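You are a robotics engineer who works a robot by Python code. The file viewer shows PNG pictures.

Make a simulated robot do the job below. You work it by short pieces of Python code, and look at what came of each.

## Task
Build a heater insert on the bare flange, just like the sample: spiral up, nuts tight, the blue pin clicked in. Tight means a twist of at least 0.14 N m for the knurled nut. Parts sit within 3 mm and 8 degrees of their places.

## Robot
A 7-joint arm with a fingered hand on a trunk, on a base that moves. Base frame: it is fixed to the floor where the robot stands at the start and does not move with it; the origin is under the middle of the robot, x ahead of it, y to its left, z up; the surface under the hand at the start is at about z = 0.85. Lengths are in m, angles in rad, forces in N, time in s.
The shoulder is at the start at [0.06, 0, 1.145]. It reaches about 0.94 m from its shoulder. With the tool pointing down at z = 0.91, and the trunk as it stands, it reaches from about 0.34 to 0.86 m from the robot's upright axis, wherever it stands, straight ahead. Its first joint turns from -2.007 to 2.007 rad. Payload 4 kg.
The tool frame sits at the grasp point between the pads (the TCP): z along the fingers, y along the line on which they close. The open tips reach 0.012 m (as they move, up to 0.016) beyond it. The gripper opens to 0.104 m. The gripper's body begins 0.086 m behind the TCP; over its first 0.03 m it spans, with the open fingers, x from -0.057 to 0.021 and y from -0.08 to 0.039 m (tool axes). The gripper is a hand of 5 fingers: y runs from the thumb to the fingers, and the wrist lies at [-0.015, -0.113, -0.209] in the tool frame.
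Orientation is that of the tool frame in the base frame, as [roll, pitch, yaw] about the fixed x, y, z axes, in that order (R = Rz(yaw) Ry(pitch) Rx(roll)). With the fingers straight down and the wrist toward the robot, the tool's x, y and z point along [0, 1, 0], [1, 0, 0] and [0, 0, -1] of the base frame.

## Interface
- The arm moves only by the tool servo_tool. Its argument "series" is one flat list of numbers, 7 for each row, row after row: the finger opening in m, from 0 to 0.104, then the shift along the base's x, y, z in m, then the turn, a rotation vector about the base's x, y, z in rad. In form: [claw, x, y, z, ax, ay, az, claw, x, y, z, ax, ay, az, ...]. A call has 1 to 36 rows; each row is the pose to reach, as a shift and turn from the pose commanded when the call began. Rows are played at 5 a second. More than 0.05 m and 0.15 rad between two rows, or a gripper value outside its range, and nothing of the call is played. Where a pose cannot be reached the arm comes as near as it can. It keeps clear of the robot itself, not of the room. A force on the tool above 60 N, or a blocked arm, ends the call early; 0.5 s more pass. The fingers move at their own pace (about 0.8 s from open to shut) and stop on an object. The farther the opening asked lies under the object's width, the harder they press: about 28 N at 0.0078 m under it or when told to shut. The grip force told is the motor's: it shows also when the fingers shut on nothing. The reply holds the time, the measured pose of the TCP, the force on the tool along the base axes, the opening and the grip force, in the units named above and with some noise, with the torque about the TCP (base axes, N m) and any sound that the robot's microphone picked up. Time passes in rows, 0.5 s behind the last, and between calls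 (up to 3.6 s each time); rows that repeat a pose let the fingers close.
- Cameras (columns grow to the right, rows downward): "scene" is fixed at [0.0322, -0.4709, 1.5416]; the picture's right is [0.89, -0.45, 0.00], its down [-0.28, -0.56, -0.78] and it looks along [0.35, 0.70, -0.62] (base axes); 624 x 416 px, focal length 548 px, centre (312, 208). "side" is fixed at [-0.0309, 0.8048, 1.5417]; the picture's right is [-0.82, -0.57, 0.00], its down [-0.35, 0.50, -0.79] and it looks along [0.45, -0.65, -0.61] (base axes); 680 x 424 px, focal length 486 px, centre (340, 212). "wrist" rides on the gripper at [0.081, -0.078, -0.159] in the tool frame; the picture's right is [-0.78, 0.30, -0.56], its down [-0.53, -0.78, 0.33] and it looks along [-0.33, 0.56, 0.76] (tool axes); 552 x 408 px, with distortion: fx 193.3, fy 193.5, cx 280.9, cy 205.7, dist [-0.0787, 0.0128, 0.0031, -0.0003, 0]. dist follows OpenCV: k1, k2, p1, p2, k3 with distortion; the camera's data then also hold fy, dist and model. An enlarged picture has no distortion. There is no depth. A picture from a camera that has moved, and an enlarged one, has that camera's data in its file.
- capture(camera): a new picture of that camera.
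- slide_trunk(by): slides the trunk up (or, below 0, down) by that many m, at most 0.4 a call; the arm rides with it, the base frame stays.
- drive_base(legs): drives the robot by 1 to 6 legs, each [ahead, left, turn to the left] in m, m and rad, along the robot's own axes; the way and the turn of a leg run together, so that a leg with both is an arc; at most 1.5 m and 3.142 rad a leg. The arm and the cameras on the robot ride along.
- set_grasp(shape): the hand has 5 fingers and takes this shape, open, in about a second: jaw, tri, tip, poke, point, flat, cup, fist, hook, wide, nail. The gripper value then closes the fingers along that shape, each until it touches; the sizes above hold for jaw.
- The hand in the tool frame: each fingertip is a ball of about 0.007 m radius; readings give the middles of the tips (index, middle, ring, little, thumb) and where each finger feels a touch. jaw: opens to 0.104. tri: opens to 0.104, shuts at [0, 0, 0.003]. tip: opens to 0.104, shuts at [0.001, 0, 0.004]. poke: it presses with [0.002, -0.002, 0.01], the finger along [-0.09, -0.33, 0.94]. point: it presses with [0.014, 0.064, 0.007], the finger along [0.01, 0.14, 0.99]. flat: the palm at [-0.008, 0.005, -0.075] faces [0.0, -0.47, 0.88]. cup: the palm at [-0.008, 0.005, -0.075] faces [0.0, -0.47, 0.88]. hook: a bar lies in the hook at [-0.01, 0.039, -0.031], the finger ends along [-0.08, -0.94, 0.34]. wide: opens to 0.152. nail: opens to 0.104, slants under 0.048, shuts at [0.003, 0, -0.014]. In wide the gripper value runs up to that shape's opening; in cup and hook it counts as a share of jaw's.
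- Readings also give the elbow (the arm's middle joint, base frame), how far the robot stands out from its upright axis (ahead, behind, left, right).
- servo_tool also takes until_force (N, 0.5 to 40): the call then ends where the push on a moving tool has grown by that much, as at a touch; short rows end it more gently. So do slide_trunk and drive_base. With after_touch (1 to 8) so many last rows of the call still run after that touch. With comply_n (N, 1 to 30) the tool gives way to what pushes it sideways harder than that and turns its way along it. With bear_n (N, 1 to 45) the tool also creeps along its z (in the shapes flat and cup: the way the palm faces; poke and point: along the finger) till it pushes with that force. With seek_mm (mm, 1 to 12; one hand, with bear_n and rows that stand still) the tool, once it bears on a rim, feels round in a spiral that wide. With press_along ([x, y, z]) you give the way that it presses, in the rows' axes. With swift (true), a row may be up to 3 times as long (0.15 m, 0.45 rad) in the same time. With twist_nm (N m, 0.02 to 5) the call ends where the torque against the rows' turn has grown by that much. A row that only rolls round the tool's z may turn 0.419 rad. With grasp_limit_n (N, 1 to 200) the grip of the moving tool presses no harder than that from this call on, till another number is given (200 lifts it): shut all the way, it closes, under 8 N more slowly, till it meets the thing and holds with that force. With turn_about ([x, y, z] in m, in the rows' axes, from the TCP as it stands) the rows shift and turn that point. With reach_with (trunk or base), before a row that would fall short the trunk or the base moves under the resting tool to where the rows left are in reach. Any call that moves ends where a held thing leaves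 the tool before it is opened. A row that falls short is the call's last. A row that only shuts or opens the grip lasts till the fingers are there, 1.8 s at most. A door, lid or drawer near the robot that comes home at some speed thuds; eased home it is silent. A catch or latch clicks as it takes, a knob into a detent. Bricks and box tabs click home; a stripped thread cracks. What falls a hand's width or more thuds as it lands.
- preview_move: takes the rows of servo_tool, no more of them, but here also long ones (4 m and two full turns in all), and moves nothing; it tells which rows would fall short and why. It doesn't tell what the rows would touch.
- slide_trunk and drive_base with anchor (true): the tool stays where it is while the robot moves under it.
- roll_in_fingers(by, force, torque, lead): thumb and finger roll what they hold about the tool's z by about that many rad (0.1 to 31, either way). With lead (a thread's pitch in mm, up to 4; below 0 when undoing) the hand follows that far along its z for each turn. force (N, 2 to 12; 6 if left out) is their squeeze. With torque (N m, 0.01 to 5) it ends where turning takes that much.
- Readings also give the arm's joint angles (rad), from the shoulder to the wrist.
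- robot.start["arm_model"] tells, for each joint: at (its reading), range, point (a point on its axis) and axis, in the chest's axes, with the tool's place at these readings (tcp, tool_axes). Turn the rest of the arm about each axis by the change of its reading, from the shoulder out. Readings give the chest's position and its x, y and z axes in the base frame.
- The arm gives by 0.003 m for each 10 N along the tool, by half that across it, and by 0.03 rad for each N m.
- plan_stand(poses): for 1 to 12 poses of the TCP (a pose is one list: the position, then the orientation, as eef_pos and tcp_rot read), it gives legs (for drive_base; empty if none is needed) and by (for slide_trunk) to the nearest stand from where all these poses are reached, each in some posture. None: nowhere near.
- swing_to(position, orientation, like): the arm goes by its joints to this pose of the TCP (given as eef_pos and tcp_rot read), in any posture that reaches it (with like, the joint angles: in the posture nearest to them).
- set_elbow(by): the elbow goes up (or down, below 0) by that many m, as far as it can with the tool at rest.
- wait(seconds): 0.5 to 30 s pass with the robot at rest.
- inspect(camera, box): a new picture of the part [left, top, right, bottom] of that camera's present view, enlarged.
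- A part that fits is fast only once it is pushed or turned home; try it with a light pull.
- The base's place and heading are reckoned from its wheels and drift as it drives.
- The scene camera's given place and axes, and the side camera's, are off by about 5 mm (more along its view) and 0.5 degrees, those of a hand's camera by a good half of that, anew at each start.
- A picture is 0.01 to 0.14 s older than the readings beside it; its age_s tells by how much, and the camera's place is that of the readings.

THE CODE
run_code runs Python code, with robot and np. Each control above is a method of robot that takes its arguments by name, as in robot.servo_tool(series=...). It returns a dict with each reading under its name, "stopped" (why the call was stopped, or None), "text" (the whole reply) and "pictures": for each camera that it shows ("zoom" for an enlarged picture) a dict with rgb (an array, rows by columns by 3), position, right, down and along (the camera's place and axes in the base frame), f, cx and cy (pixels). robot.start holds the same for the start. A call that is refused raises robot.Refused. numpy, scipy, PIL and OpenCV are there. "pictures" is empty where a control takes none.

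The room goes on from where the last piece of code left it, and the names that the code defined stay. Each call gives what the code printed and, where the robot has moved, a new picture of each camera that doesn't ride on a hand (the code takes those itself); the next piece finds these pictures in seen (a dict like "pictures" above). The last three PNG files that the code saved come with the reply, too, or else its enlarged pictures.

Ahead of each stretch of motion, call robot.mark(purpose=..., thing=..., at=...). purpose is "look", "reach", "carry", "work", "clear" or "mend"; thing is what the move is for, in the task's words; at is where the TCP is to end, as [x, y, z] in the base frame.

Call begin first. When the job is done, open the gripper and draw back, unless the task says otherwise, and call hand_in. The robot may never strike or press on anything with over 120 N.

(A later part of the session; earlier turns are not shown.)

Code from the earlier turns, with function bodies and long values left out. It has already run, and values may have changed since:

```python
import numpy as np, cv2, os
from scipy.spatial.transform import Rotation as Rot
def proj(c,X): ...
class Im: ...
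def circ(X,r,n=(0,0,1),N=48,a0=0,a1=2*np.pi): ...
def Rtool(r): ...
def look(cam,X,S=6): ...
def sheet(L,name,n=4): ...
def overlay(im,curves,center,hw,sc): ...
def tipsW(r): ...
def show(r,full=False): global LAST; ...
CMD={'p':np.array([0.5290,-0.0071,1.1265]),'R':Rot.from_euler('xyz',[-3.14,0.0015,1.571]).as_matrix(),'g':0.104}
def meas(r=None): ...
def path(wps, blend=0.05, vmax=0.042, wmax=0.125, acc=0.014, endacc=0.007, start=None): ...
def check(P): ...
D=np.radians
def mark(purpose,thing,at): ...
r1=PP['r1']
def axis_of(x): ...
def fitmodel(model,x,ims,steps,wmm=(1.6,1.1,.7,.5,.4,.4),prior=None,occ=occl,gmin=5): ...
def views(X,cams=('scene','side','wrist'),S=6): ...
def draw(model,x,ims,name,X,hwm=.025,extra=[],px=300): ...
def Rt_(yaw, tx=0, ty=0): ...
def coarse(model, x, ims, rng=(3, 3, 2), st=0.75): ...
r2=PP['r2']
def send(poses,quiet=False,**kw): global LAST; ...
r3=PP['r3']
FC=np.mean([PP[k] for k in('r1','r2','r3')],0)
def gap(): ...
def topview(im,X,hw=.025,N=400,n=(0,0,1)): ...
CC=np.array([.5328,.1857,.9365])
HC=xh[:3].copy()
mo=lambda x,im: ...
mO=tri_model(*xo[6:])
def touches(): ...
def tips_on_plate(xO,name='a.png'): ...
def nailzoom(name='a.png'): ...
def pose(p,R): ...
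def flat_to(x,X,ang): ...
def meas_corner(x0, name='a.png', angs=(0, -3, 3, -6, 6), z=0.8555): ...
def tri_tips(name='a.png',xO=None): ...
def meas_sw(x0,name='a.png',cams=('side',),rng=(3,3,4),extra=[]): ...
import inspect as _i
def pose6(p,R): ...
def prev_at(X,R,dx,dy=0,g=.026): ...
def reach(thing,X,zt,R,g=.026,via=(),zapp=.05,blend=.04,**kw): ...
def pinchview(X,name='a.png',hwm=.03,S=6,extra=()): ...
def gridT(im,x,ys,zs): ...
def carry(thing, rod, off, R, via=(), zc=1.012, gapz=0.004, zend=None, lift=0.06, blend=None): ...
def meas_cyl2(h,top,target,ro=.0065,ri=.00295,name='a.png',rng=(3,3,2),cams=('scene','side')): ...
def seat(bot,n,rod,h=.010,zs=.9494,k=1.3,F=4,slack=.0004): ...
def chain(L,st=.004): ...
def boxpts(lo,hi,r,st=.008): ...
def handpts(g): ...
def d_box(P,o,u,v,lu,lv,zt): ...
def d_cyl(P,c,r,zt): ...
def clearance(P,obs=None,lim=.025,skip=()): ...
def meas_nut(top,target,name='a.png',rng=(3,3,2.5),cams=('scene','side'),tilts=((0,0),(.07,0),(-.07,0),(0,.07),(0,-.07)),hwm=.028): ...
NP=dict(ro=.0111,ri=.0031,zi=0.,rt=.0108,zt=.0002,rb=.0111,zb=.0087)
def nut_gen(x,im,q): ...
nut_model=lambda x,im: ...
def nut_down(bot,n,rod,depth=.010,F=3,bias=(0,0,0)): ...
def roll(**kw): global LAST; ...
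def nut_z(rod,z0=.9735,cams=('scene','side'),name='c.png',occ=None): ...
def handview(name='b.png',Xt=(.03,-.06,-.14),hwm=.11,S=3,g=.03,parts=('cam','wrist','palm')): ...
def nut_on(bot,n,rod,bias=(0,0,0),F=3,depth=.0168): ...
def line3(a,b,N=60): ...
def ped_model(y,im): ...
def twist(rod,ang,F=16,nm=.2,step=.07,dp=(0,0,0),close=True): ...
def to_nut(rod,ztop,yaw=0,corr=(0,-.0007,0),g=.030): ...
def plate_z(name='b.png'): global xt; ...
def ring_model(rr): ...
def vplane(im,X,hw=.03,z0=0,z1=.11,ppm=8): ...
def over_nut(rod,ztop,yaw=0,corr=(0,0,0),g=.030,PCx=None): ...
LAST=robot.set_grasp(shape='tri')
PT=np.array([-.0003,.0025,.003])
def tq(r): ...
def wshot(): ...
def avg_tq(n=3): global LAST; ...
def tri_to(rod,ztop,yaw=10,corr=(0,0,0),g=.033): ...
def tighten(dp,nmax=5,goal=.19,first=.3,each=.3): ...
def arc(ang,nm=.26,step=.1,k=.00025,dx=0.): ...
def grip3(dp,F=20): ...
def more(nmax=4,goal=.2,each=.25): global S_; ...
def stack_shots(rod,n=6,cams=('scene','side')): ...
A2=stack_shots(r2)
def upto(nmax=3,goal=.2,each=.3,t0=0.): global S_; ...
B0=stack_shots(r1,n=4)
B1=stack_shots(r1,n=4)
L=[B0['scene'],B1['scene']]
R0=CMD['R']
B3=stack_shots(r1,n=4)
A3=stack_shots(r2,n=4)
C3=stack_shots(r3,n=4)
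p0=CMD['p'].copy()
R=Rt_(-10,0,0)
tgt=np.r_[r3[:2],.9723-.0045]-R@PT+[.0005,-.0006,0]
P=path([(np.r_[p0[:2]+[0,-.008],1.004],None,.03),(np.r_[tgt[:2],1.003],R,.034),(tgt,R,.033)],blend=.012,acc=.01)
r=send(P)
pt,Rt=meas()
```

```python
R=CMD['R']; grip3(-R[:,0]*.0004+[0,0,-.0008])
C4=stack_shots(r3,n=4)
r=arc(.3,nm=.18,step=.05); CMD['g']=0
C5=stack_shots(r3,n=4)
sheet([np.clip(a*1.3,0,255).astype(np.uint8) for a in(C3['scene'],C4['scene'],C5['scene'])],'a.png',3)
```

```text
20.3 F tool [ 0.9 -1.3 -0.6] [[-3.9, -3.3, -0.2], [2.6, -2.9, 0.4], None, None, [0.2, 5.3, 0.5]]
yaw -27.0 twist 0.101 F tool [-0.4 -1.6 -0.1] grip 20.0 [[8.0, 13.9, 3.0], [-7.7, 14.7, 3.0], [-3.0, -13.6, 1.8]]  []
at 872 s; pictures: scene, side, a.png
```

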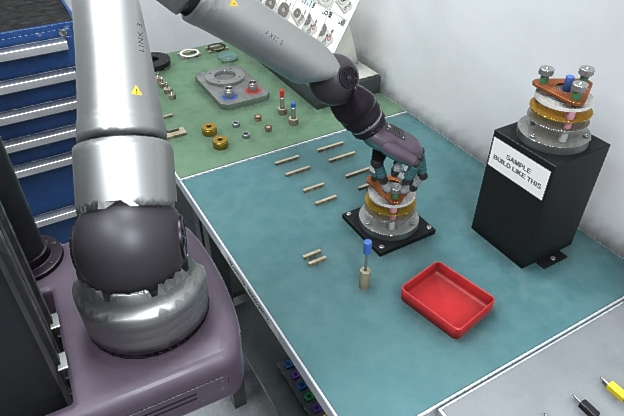

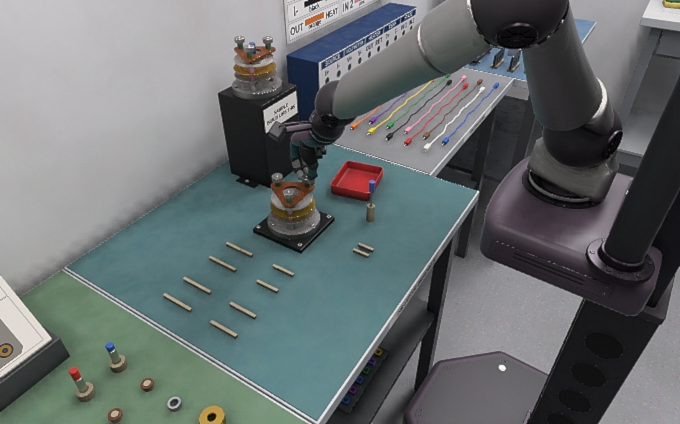

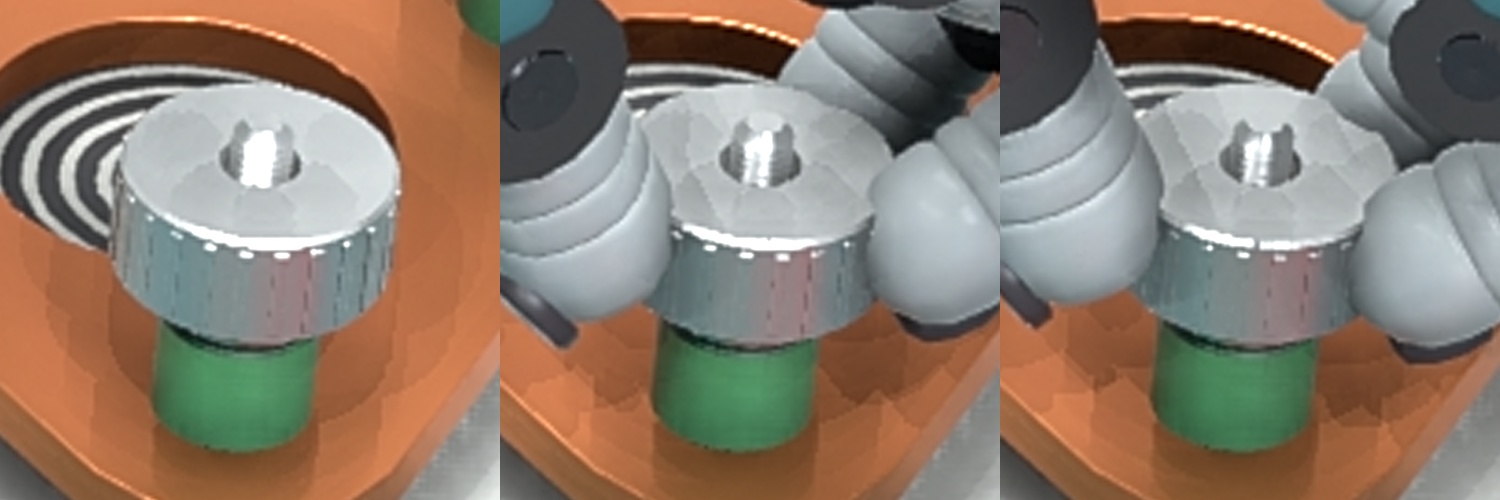

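```python
def knurl(rod,ztop,cam='scene',n=3,span=(-50,40)):
    # brightness round the upper end of the grooves, against the angle from the camera's direction
    ims=[look(cam,np.r_[rod[:2],.964]) for i in range(n)]; c=ims[0].c; v=c['p'][:2]-rod[:2]; a0=np.arctan2(v[1],v[0])
    t=np.radians(np.arange(span[0],span[1],.25)); zs=ztop-np.arange(.0004,.009,.0001)
    P=np.stack([rod[0]+.011*np.cos(a0+t)[None]+0*zs[:,None],rod[1]+.011*np.sin(a0+t)[None]+0*zs[:,None],zs[:,None]+0*t[None]],-1)
    return np.mean([im.samp(proj(im.c,P)) for im in ims],0)
K=[knurl(r3,.9723)]
for i in range(4):
    fx=Rtool(LAST)[:,0]@LAST['wrist_force']
    r=arc(.1,nm=.1,step=.05,dx=float(np.clip(-(fx+1.)*.00012,-.0005,.0003))); CMD['g']=0; K.append(knurl(r3,.9723))
    if r['stopped'] or tq(r)>.195 or np.linalg.norm(r['wrist_force'][:2])>5.5 or abs(r['fingertips'][4][0]+.0025)>.003: break
sheet([cv2.resize(np.clip(a*1.3,0,255).astype(np.uint8),None,fx=3,fy=2,interpolation=cv2.INTER_CUBIC) for a in K],'a.png',1)
```

```text
yaw -32.9 twist 0.152 F tool [ 3.1 -0.1 -0.4] grip 20.5 [[8.6, 13.8, 3.1], [-7.6, 15.9, 2.8], [3.7, -11.4, 1.6]]  []
at 873 s; pictures: scene, side, a.png
```

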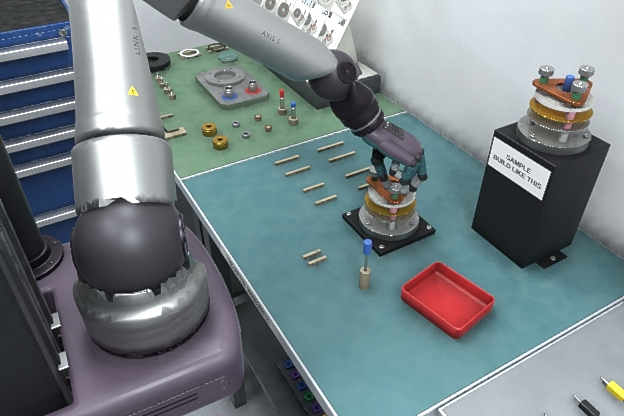

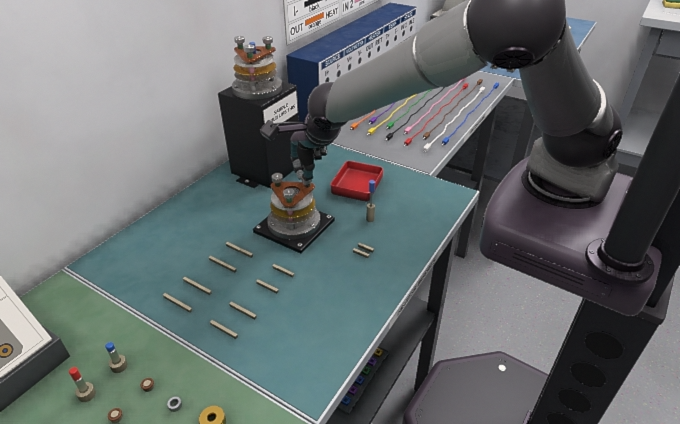

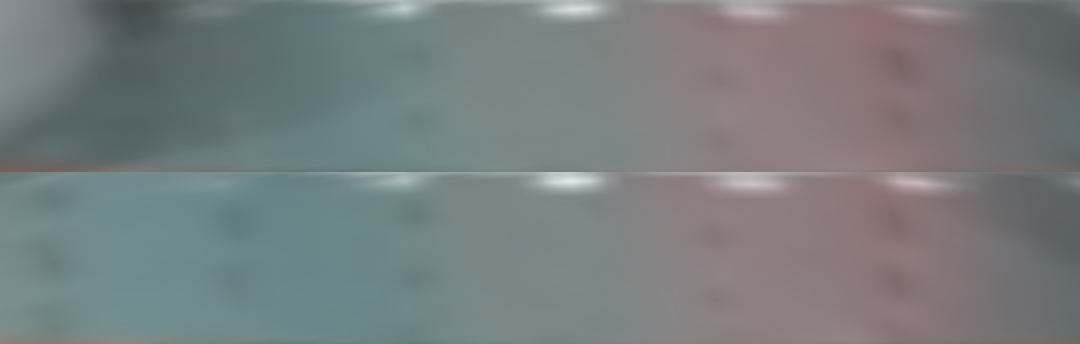

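```python
p0=CMD['p'].copy(); R0=CMD['R']; piv=p0+R0@PT; R=Rt_(-15,0,0)
mark('mend','knurled nut',p0)
r=send([(p0,R0,.030)],quiet=True); K.append(knurl(r3,.9723))
r=send(path([(piv-R@PT-R[:,0]*.0005,R,.031)],acc=.01),quiet=True); K.append(knurl(r3,.9723))
pinchview(np.r_[r3[:2],.968],extra=[circ(np.r_[r3[:2],.9723],.0111,N=24)],hwm=.04,name='b.png')
sheet([cv2.resize(np.clip(a*1.3,0,255).astype(np.uint8),None,fx=3,fy=2,interpolation=cv2.INTER_CUBIC) for a in K],'a.png',1)
```

```text
at 876 s; pictures: scene, side, b.png, a.png
```

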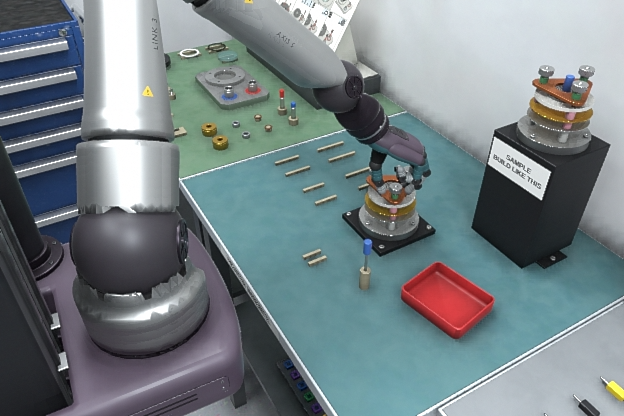

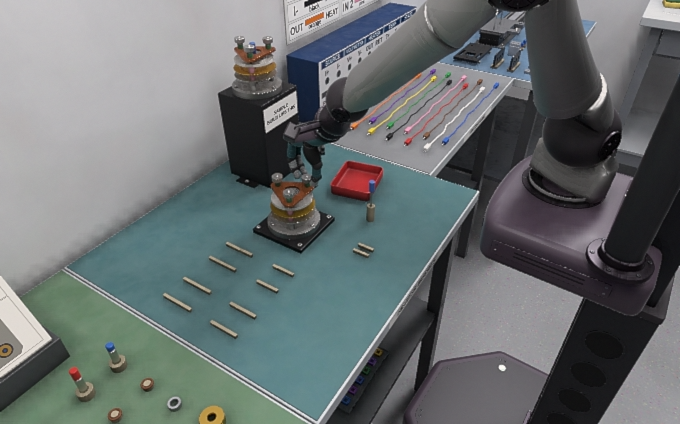

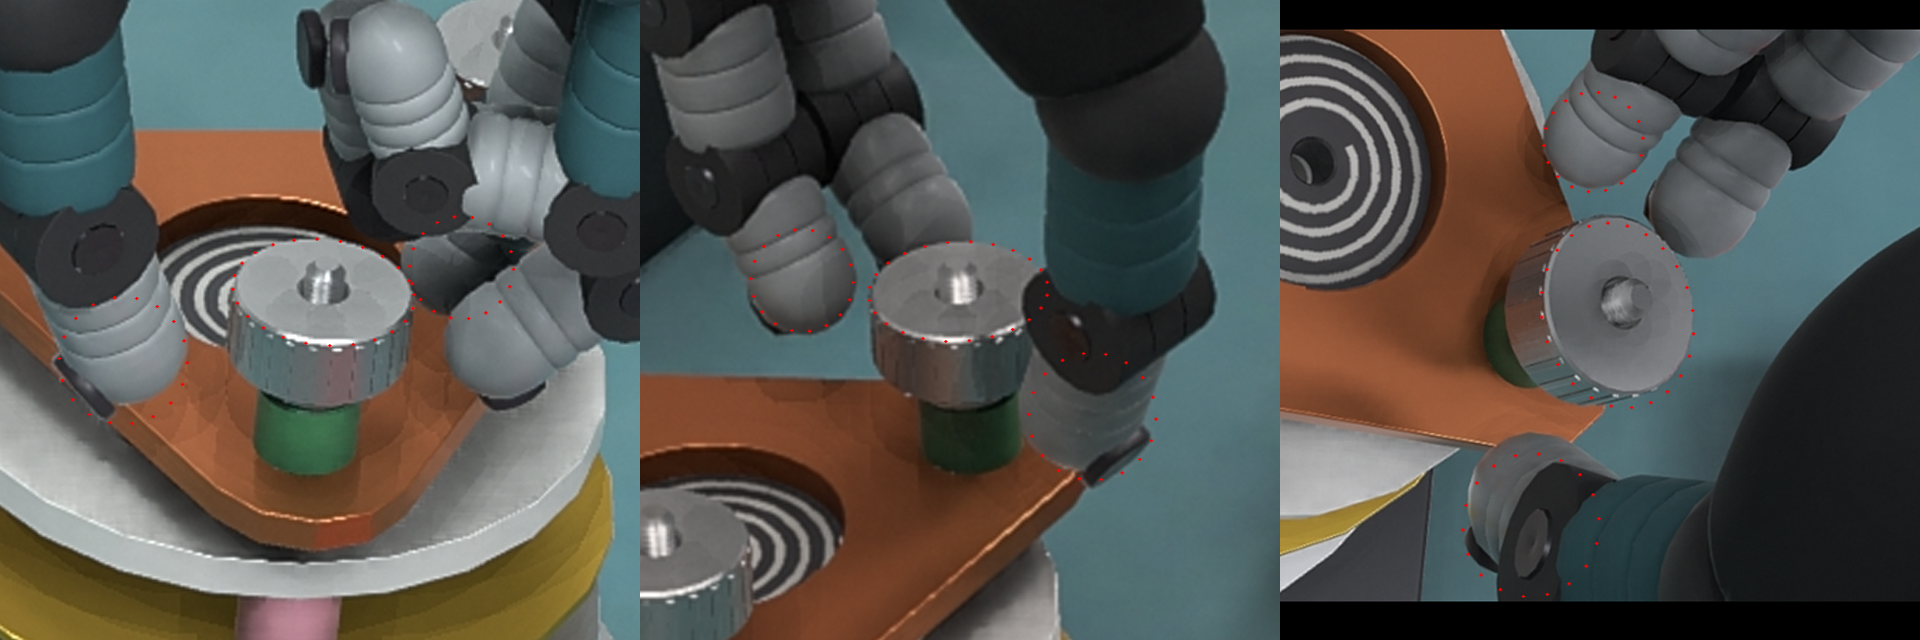

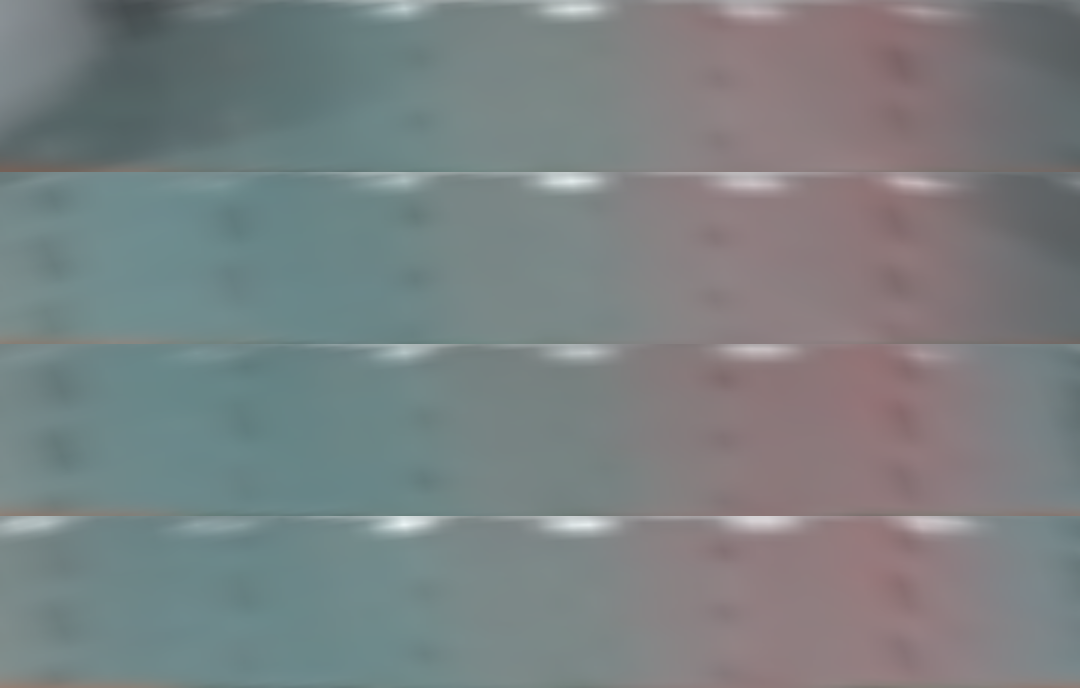

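```python
R=CMD['R']; grip3(-R[:,0]*.0011,F=25); K=[knurl(r3,.9723)]
r=arc(.3,nm=.19,step=.075); CMD['g']=0; K.append(knurl(r3,.9723))
for i in range(3):
    if r['stopped'] or tq(r)>.195 or np.linalg.norm(r['wrist_force'][:2])>6 or abs(r['fingertips'][4][0]+.0025)>.003: break
    r=arc(.13,nm=.1,step=.065); CMD['g']=0; K.append(knurl(r3,.9723))
sheet([cv2.resize(np.clip(a*1.3,0,255).astype(np.uint8),None,fx=3,fy=2,interpolation=cv2.INTER_CUBIC) for a in K],'a.png',1)
```

```text
22.6 F tool [-1.3  1.6 -0.4] [[-0.2, -3.6, 0.5], [3.0, -3.8, -0.1], None, None, [1.0, 4.7, -0.2]]
yaw -32.1 twist 0.091 F tool [-0.3  0.2 -0.2] grip 25.5 [[8.0, 13.9, 3.8], [-9.6, 12.5, 3.1], [-3.9, -12.1, 2.2]]  []
yaw -39.1 twist 0.223 F tool [-1.2 -1.1 -0.4] grip 25.2 [[8.0, 13.9, 3.8], [-10.1, 10.9, 2.4], [-3.9, -12.1, 2.2]]  []
at 881 s; pictures: scene, side, a.png
```

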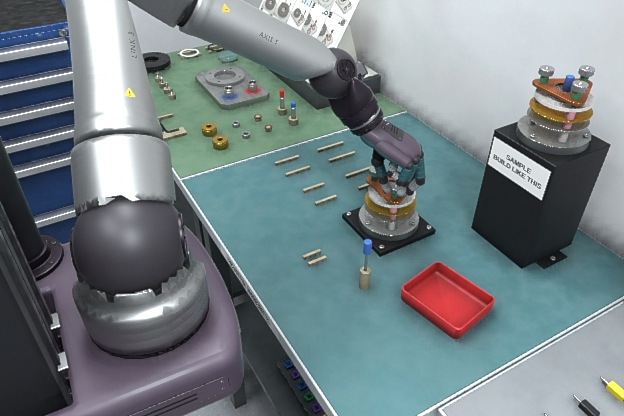

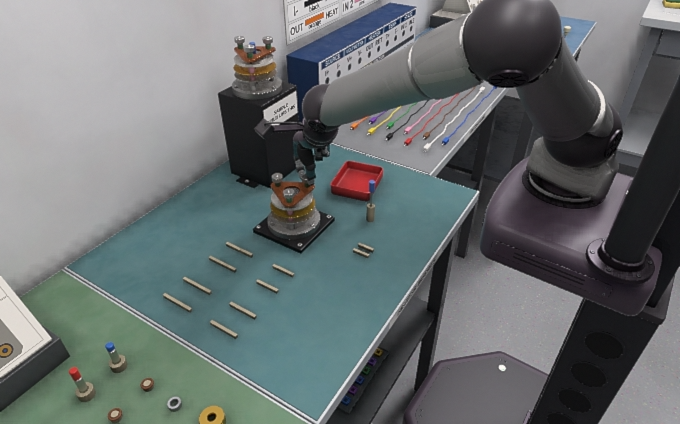

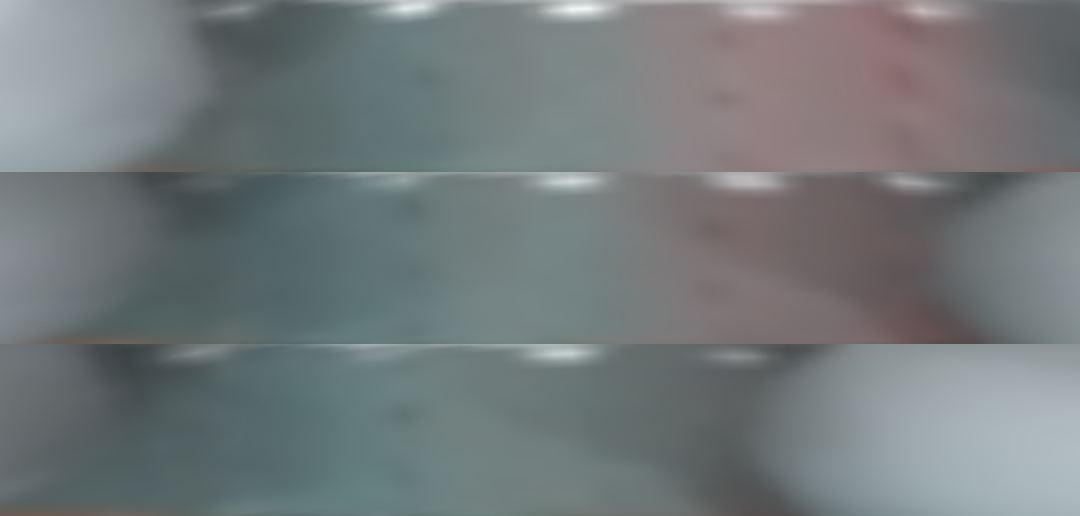

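```python
p0=CMD['p'].copy(); R0=CMD['R']
mark('clear','knurled nut',np.r_[p0[:2],1.01])
r=send([(p0,R0,.031)],quiet=True); K.append(knurl(r3,.9723))
r=send(path([(np.r_[p0[:2],1.005],None,.034),(np.array([.47,.115,1.02]),Rt_(-25),.04)],blend=.02,acc=.01),quiet=True); K.append(knurl(r3,.9723))
sheet([cv2.resize(np.clip(a*1.3,0,255).astype(np.uint8),None,fx=2,fy=1.2,interpolation=cv2.INTER_CUBIC) for a in K],'c.png',1)
def pin_model(y,im,rh=.0065,hh=.023,rs=.0025,ls=(.002,.036)):
    X=y[:3]; n=axis_of(y); v=im.c['p']-X; v-=n*(v@n); v/=np.linalg.norm(v); s_=np.cross(n,v); Pn=[];Tn=[]
    def arc_(r,z,t): Pn.append(X-z*n+r*(np.outer(np.cos(t),v)+np.outer(np.sin(t),s_))); Tn.append(-np.outer(np.sin(t),v)+np.outer(np.cos(t),s_))
    arc_(rh-.0004,.0002,np.linspace(np.pi-1.3,np.pi+1.3,20)); arc_(rh-.0003,hh-.0002,np.linspace(-1.3,1.3,20))
    for sg in(1,-1):
        hs=np.linspace(.002,hh-.002,16); Pn.append(X+sg*rh*s_-np.outer(hs,n)); Tn.append(np.tile(n,(len(hs),1)))
        hs=hh+np.linspace(ls[0]+.005,ls[1],24); Pn.append(X+sg*rs*s_-np.outer(hs,n)); Tn.append(np.tile(n,(len(hs),1)))
    return np.vstack(Pn),np.vstack(Tn)
Xp=np.array([.408,.069,.953]); ims=views(Xp-[0,0,.045],cams=('scene','side'),S=5)
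x=coarse(pin_model,np.r_[Xp,0,0],ims,(3,3,3),.75)
mfull=lambda y,im: pin_model(y[:5],im,rh=y[5],hh=y[6],rs=y[7])
y,info=fitmodel(mfull,np.r_[x,.0065,.023,.0025],ims,[1e-3]*3+[.02]*2+[1e-3]*3,wmm=(2,1.4,1,.7,.5,.4)); print(np.round(y,4),np.degrees(y[3:5]),info)
draw(mfull,y,ims,'a.png',Xp-[0,0,.05],hwm=.06,px=420); ypin=y
```

```text
[ 0.4079  0.0692  0.9546 -0.0016 -0.0033  0.0064  0.0243  0.0025] [-0.0932 -0.1892] {'med': 0.083, 'n': 230, 'sd': array([0.05, 0.07, 0.09, 1.54, 2.18, 0.04, 0.14, 0.03])}
at 884 s; pictures: scene, side, c.png, a.png
```

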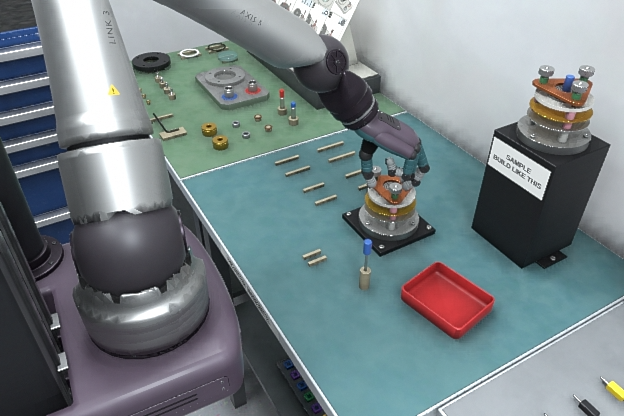

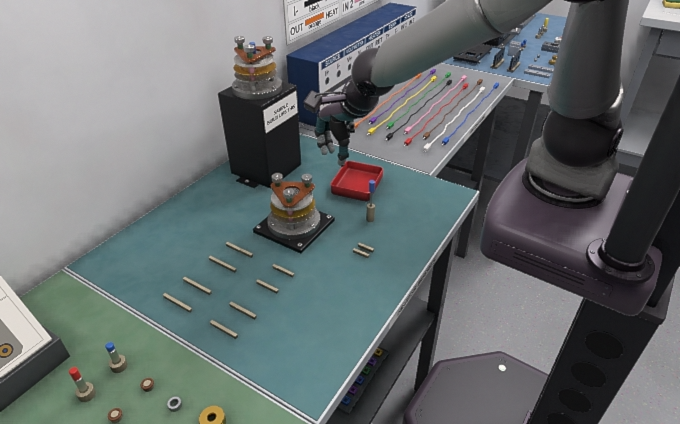

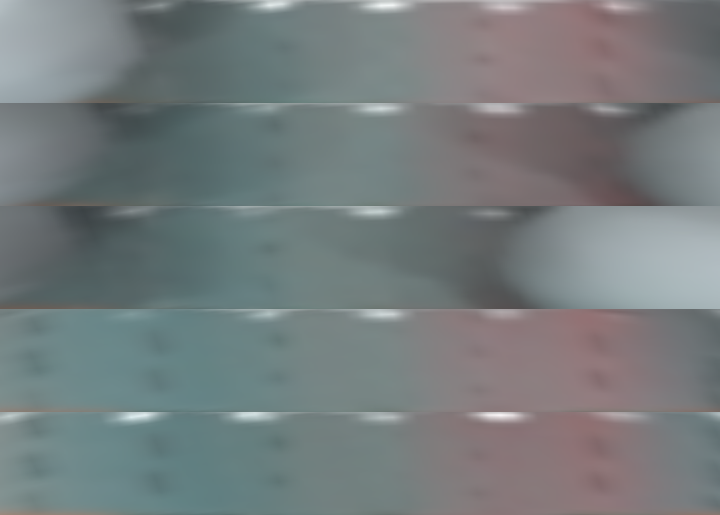

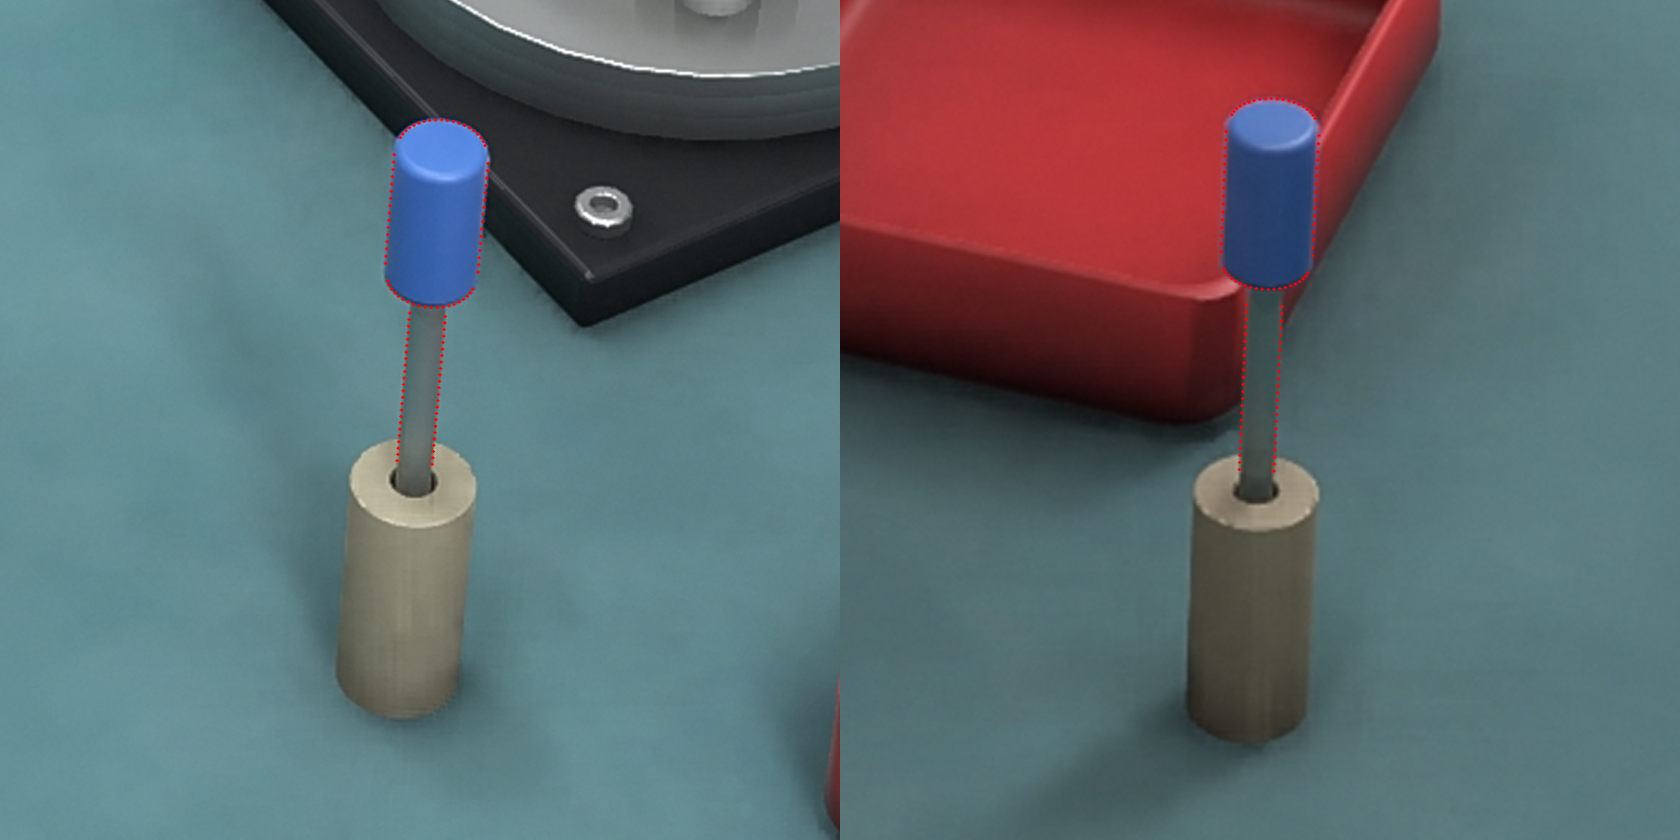

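```python
NZ={0:.97185,1:.9723,2:.97235}
def wrist_on_stack(S=5,name='a.png',show_=True):
    iw=look('wrist',np.r_[FC[:2],.955],S=S); c0=iw.c0 if hasattr(iw,'c0') else None
    # the whole stack is shifted and turned as one body to fit the picture
    def m(y,im):
        Rr=Rot.from_rotvec(y[3:6]).as_matrix(); o=np.r_[FC[:2],.96]; Pn=[];Tn=[]; cp=(im.c['p']-o-y[:3])@Rr+o
        class I: c=dict(p=cp)
        for i,q in enumerate((r1,r2,r3)):
            P_,T_=nut_gen(np.r_[q[:2],NZ[i],0,0],I,NP); Pn.append(P_); Tn.append(T_)
        P_,T_=mO(np.array([.5328,.1851,.94835,0,0,D(2.9)]),I); Pn.append(P_); Tn.append(T_)
        return (np.vstack(Pn)-o)@Rr.T+o+y[:3],np.vstack(Tn)@Rr.T
    y=coarse(m,np.zeros(6),[iw],(4,4,0),.5)
    y,info=fitmodel(m,y,[iw],[1e-3]*3+[.005]*3,wmm=(1.2,.8,.6,.4,.3,.3),prior=np.diag([.02,.02,.3,1,1,1.]),occ=lambda im,X:np.zeros(len(X),bool)); print(np.round(y*1000,2),info['med'],info['n'])
    Rr=Rot.from_rotvec(y[3:6]).as_matrix(); o=np.r_[FC[:2],.96]; T=lambda X:(X-o)@Rr.T+o+y[:3]
    def mh(u,im):
        t=np.linspace(0,2*np.pi,40,endpoint=False); return T(np.r_[u[:2],.9434]+u[2]*np.c_[np.cos(t),np.sin(t),0*t]),np.c_[-np.sin(t),np.cos(t),0*t]@Rr.T
    u,info=fitmodel(mh,[.5324,.185,.003],[iw],[1e-3]*3,wmm=(.8,.6,.4,.3),occ=lambda im,X:np.zeros(len(X),bool)); print('hole',np.round(u*1000,2),info['med'],info['n'])
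    hw=iw.c['f']*.055/np.linalg.norm(iw.c['p']-o)
    sheet([overlay(iw,[m(y,iw)[0],mh(u,iw)[0][::2]],T(o),hw,450/hw),overlay(iw,[mh(u,iw)[0][::2]],T(np.r_[u[:2],.9434]),hw/4,450/hw*4)],name,2)
    return u
u=wrist_on_stack()
```

```text
[ 0.02 -3.32 -0.31 -2.76 -3.16 -3.05] 0.121 366
hole [533.33 184.52   3.37] 0.03 38
at 884 s; pictures: a.png
```

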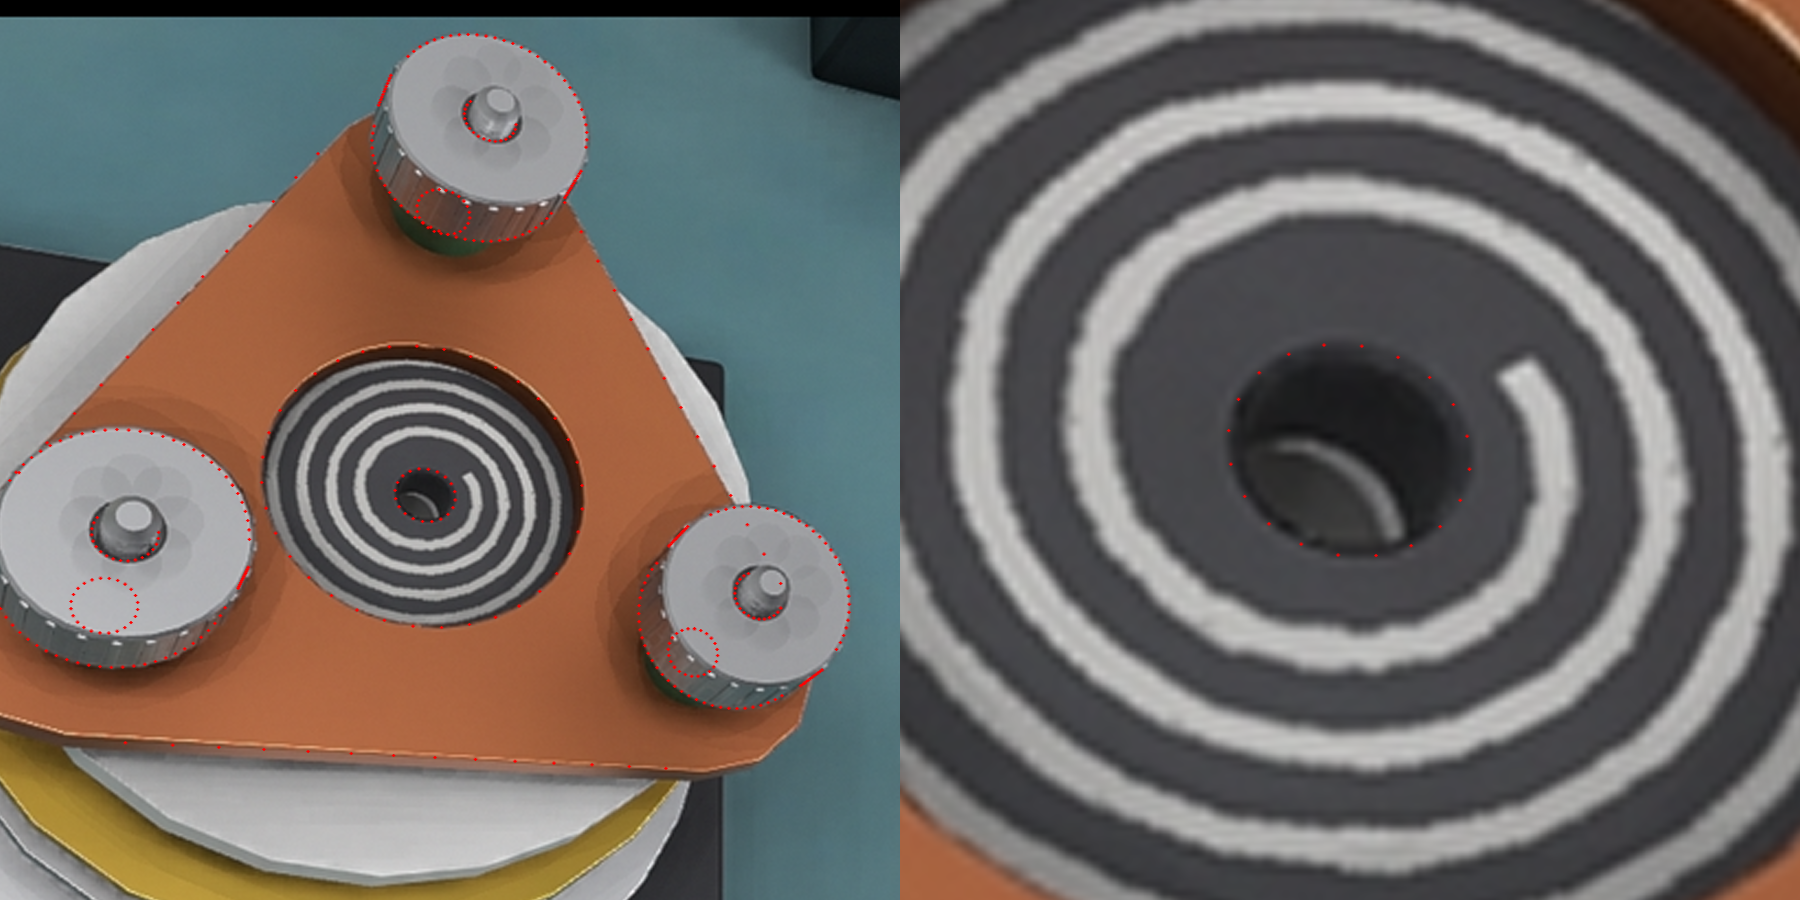

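```python
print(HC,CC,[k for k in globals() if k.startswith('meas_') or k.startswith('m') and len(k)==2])
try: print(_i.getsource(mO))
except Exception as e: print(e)
ims=views(np.r_[FC[:2],.915],cams=('scene','side'),S=5)
def rim(z,r0,t0=1.5):
    def f(y,im):
        X=np.r_[y[:2],y[3]]; v=im.c['p']-X; v[2]=0; v/=np.linalg.norm(v); s_=np.array([-v[1],v[0],0]); t=np.linspace(-t0,t0,120)
        return X+y[2]*(np.outer(np.cos(t),v)+np.outer(np.sin(t),s_)),-np.outer(np.sin(t),v)+np.outer(np.cos(t),s_)
    return f
L=[]
for im in ims:
    for z in(.9357,.9158,.9002):
        L.append(topview(im,np.r_[FC[:2],z],hw=.06,N=600))
for a in L:
    for rr in(.048,.05,.052): 
        for t in np.linspace(0,2*np.pi,120): a[int(300-np.sin(t)*rr*5000),int(300+np.cos(t)*rr*5000)]=(255,0,0)
sheet(L,'a.png',3)
```

```text
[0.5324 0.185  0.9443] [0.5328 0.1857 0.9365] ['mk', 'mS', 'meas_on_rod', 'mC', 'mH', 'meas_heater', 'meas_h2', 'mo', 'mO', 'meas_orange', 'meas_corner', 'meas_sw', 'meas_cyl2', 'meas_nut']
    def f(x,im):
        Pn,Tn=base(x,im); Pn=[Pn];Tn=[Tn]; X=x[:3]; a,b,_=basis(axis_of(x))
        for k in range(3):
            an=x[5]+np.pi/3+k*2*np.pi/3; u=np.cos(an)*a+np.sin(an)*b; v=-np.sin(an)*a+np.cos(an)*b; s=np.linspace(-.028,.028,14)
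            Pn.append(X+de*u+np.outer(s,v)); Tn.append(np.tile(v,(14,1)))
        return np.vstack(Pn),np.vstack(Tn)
at 884 s; pictures: a.png
```

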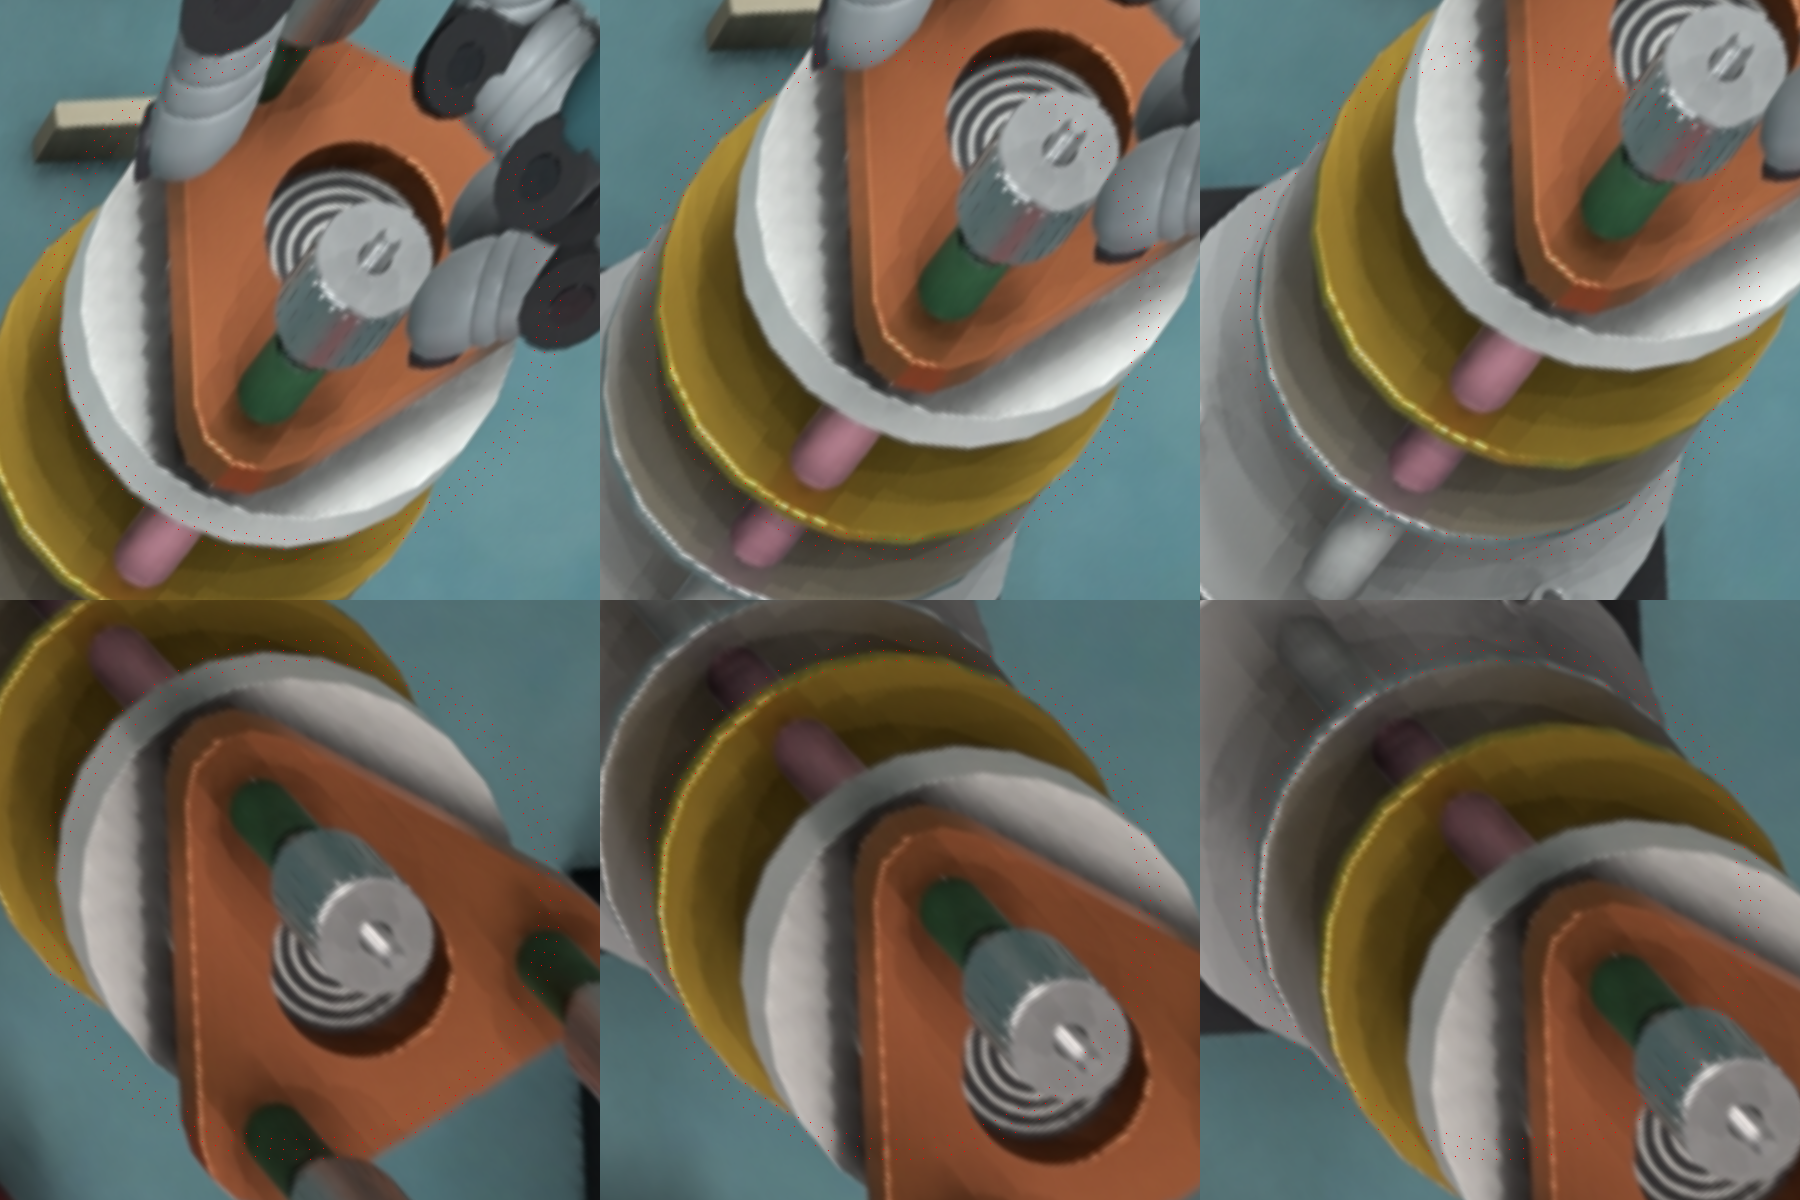

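```python
import inspect as _i
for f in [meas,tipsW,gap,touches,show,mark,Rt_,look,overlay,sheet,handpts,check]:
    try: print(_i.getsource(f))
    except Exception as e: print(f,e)
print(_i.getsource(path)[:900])
X=np.array([.4079,.0692,.925])
ims=views(X,('scene','side'),S=6)
y,info=fitmodel(pin_model,ypin[:5],ims,[1e-3]*3+[.01]*2); print(np.round(y,4),info)
draw(pin_model,y,ims,'a.png',X,hwm=.06,px=400)
```

```text
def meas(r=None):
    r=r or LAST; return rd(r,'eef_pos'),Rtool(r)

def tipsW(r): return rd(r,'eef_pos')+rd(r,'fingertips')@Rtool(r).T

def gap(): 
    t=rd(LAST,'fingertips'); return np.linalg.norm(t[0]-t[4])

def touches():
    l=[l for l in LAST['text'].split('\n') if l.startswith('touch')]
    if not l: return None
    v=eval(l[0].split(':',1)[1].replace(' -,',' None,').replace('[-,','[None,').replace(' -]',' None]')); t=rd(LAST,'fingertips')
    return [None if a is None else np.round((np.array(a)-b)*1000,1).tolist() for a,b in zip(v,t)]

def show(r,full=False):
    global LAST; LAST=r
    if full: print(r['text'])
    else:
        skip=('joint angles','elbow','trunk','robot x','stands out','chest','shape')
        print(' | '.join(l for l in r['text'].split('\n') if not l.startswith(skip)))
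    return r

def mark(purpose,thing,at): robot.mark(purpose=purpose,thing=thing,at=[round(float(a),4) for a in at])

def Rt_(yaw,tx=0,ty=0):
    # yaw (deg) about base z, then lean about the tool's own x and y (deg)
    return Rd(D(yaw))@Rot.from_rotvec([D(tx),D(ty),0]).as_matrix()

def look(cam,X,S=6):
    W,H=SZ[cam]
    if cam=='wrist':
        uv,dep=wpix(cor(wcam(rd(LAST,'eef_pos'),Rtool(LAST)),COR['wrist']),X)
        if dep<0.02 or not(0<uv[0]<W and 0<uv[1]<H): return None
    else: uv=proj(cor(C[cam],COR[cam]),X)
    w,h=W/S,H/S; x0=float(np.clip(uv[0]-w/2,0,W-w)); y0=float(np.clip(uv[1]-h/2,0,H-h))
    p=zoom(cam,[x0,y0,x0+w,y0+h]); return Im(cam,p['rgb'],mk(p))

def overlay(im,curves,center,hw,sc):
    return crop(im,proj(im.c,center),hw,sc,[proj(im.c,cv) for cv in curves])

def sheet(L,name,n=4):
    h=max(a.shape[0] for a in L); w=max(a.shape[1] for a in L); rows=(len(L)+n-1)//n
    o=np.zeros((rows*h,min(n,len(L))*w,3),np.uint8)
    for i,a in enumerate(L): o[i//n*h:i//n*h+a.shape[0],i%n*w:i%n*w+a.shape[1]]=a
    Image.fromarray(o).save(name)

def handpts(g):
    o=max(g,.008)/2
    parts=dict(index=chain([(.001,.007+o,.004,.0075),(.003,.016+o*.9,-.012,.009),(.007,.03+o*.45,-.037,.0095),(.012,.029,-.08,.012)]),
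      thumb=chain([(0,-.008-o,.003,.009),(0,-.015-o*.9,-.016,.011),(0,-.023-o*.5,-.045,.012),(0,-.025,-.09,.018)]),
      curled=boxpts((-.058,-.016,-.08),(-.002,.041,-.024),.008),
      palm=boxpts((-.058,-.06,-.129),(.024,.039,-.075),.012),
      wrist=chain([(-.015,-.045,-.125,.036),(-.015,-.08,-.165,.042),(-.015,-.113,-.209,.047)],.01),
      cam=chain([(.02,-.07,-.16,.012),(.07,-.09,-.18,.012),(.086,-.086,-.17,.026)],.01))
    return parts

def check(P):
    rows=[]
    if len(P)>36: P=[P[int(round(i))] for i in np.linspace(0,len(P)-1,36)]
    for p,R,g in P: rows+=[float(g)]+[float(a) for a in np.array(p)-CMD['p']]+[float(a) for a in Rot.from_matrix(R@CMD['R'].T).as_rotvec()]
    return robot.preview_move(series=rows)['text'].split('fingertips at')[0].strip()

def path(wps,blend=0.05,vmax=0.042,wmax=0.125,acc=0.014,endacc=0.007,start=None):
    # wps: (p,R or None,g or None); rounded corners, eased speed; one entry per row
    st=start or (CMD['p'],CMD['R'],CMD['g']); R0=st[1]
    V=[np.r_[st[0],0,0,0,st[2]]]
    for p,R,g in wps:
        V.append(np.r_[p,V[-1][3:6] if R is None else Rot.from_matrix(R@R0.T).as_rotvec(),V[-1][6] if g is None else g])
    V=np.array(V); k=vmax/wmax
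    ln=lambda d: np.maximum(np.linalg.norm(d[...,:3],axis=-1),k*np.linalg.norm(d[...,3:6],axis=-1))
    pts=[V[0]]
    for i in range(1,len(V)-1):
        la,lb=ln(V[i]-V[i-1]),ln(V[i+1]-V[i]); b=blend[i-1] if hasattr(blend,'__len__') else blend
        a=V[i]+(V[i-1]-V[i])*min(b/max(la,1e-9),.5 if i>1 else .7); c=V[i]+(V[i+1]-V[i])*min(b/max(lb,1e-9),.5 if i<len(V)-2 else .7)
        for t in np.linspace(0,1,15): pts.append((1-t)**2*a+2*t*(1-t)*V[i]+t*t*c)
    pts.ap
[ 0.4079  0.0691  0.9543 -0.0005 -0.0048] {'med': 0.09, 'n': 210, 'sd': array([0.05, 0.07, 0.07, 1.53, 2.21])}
at 884 s; pictures: a.png
```

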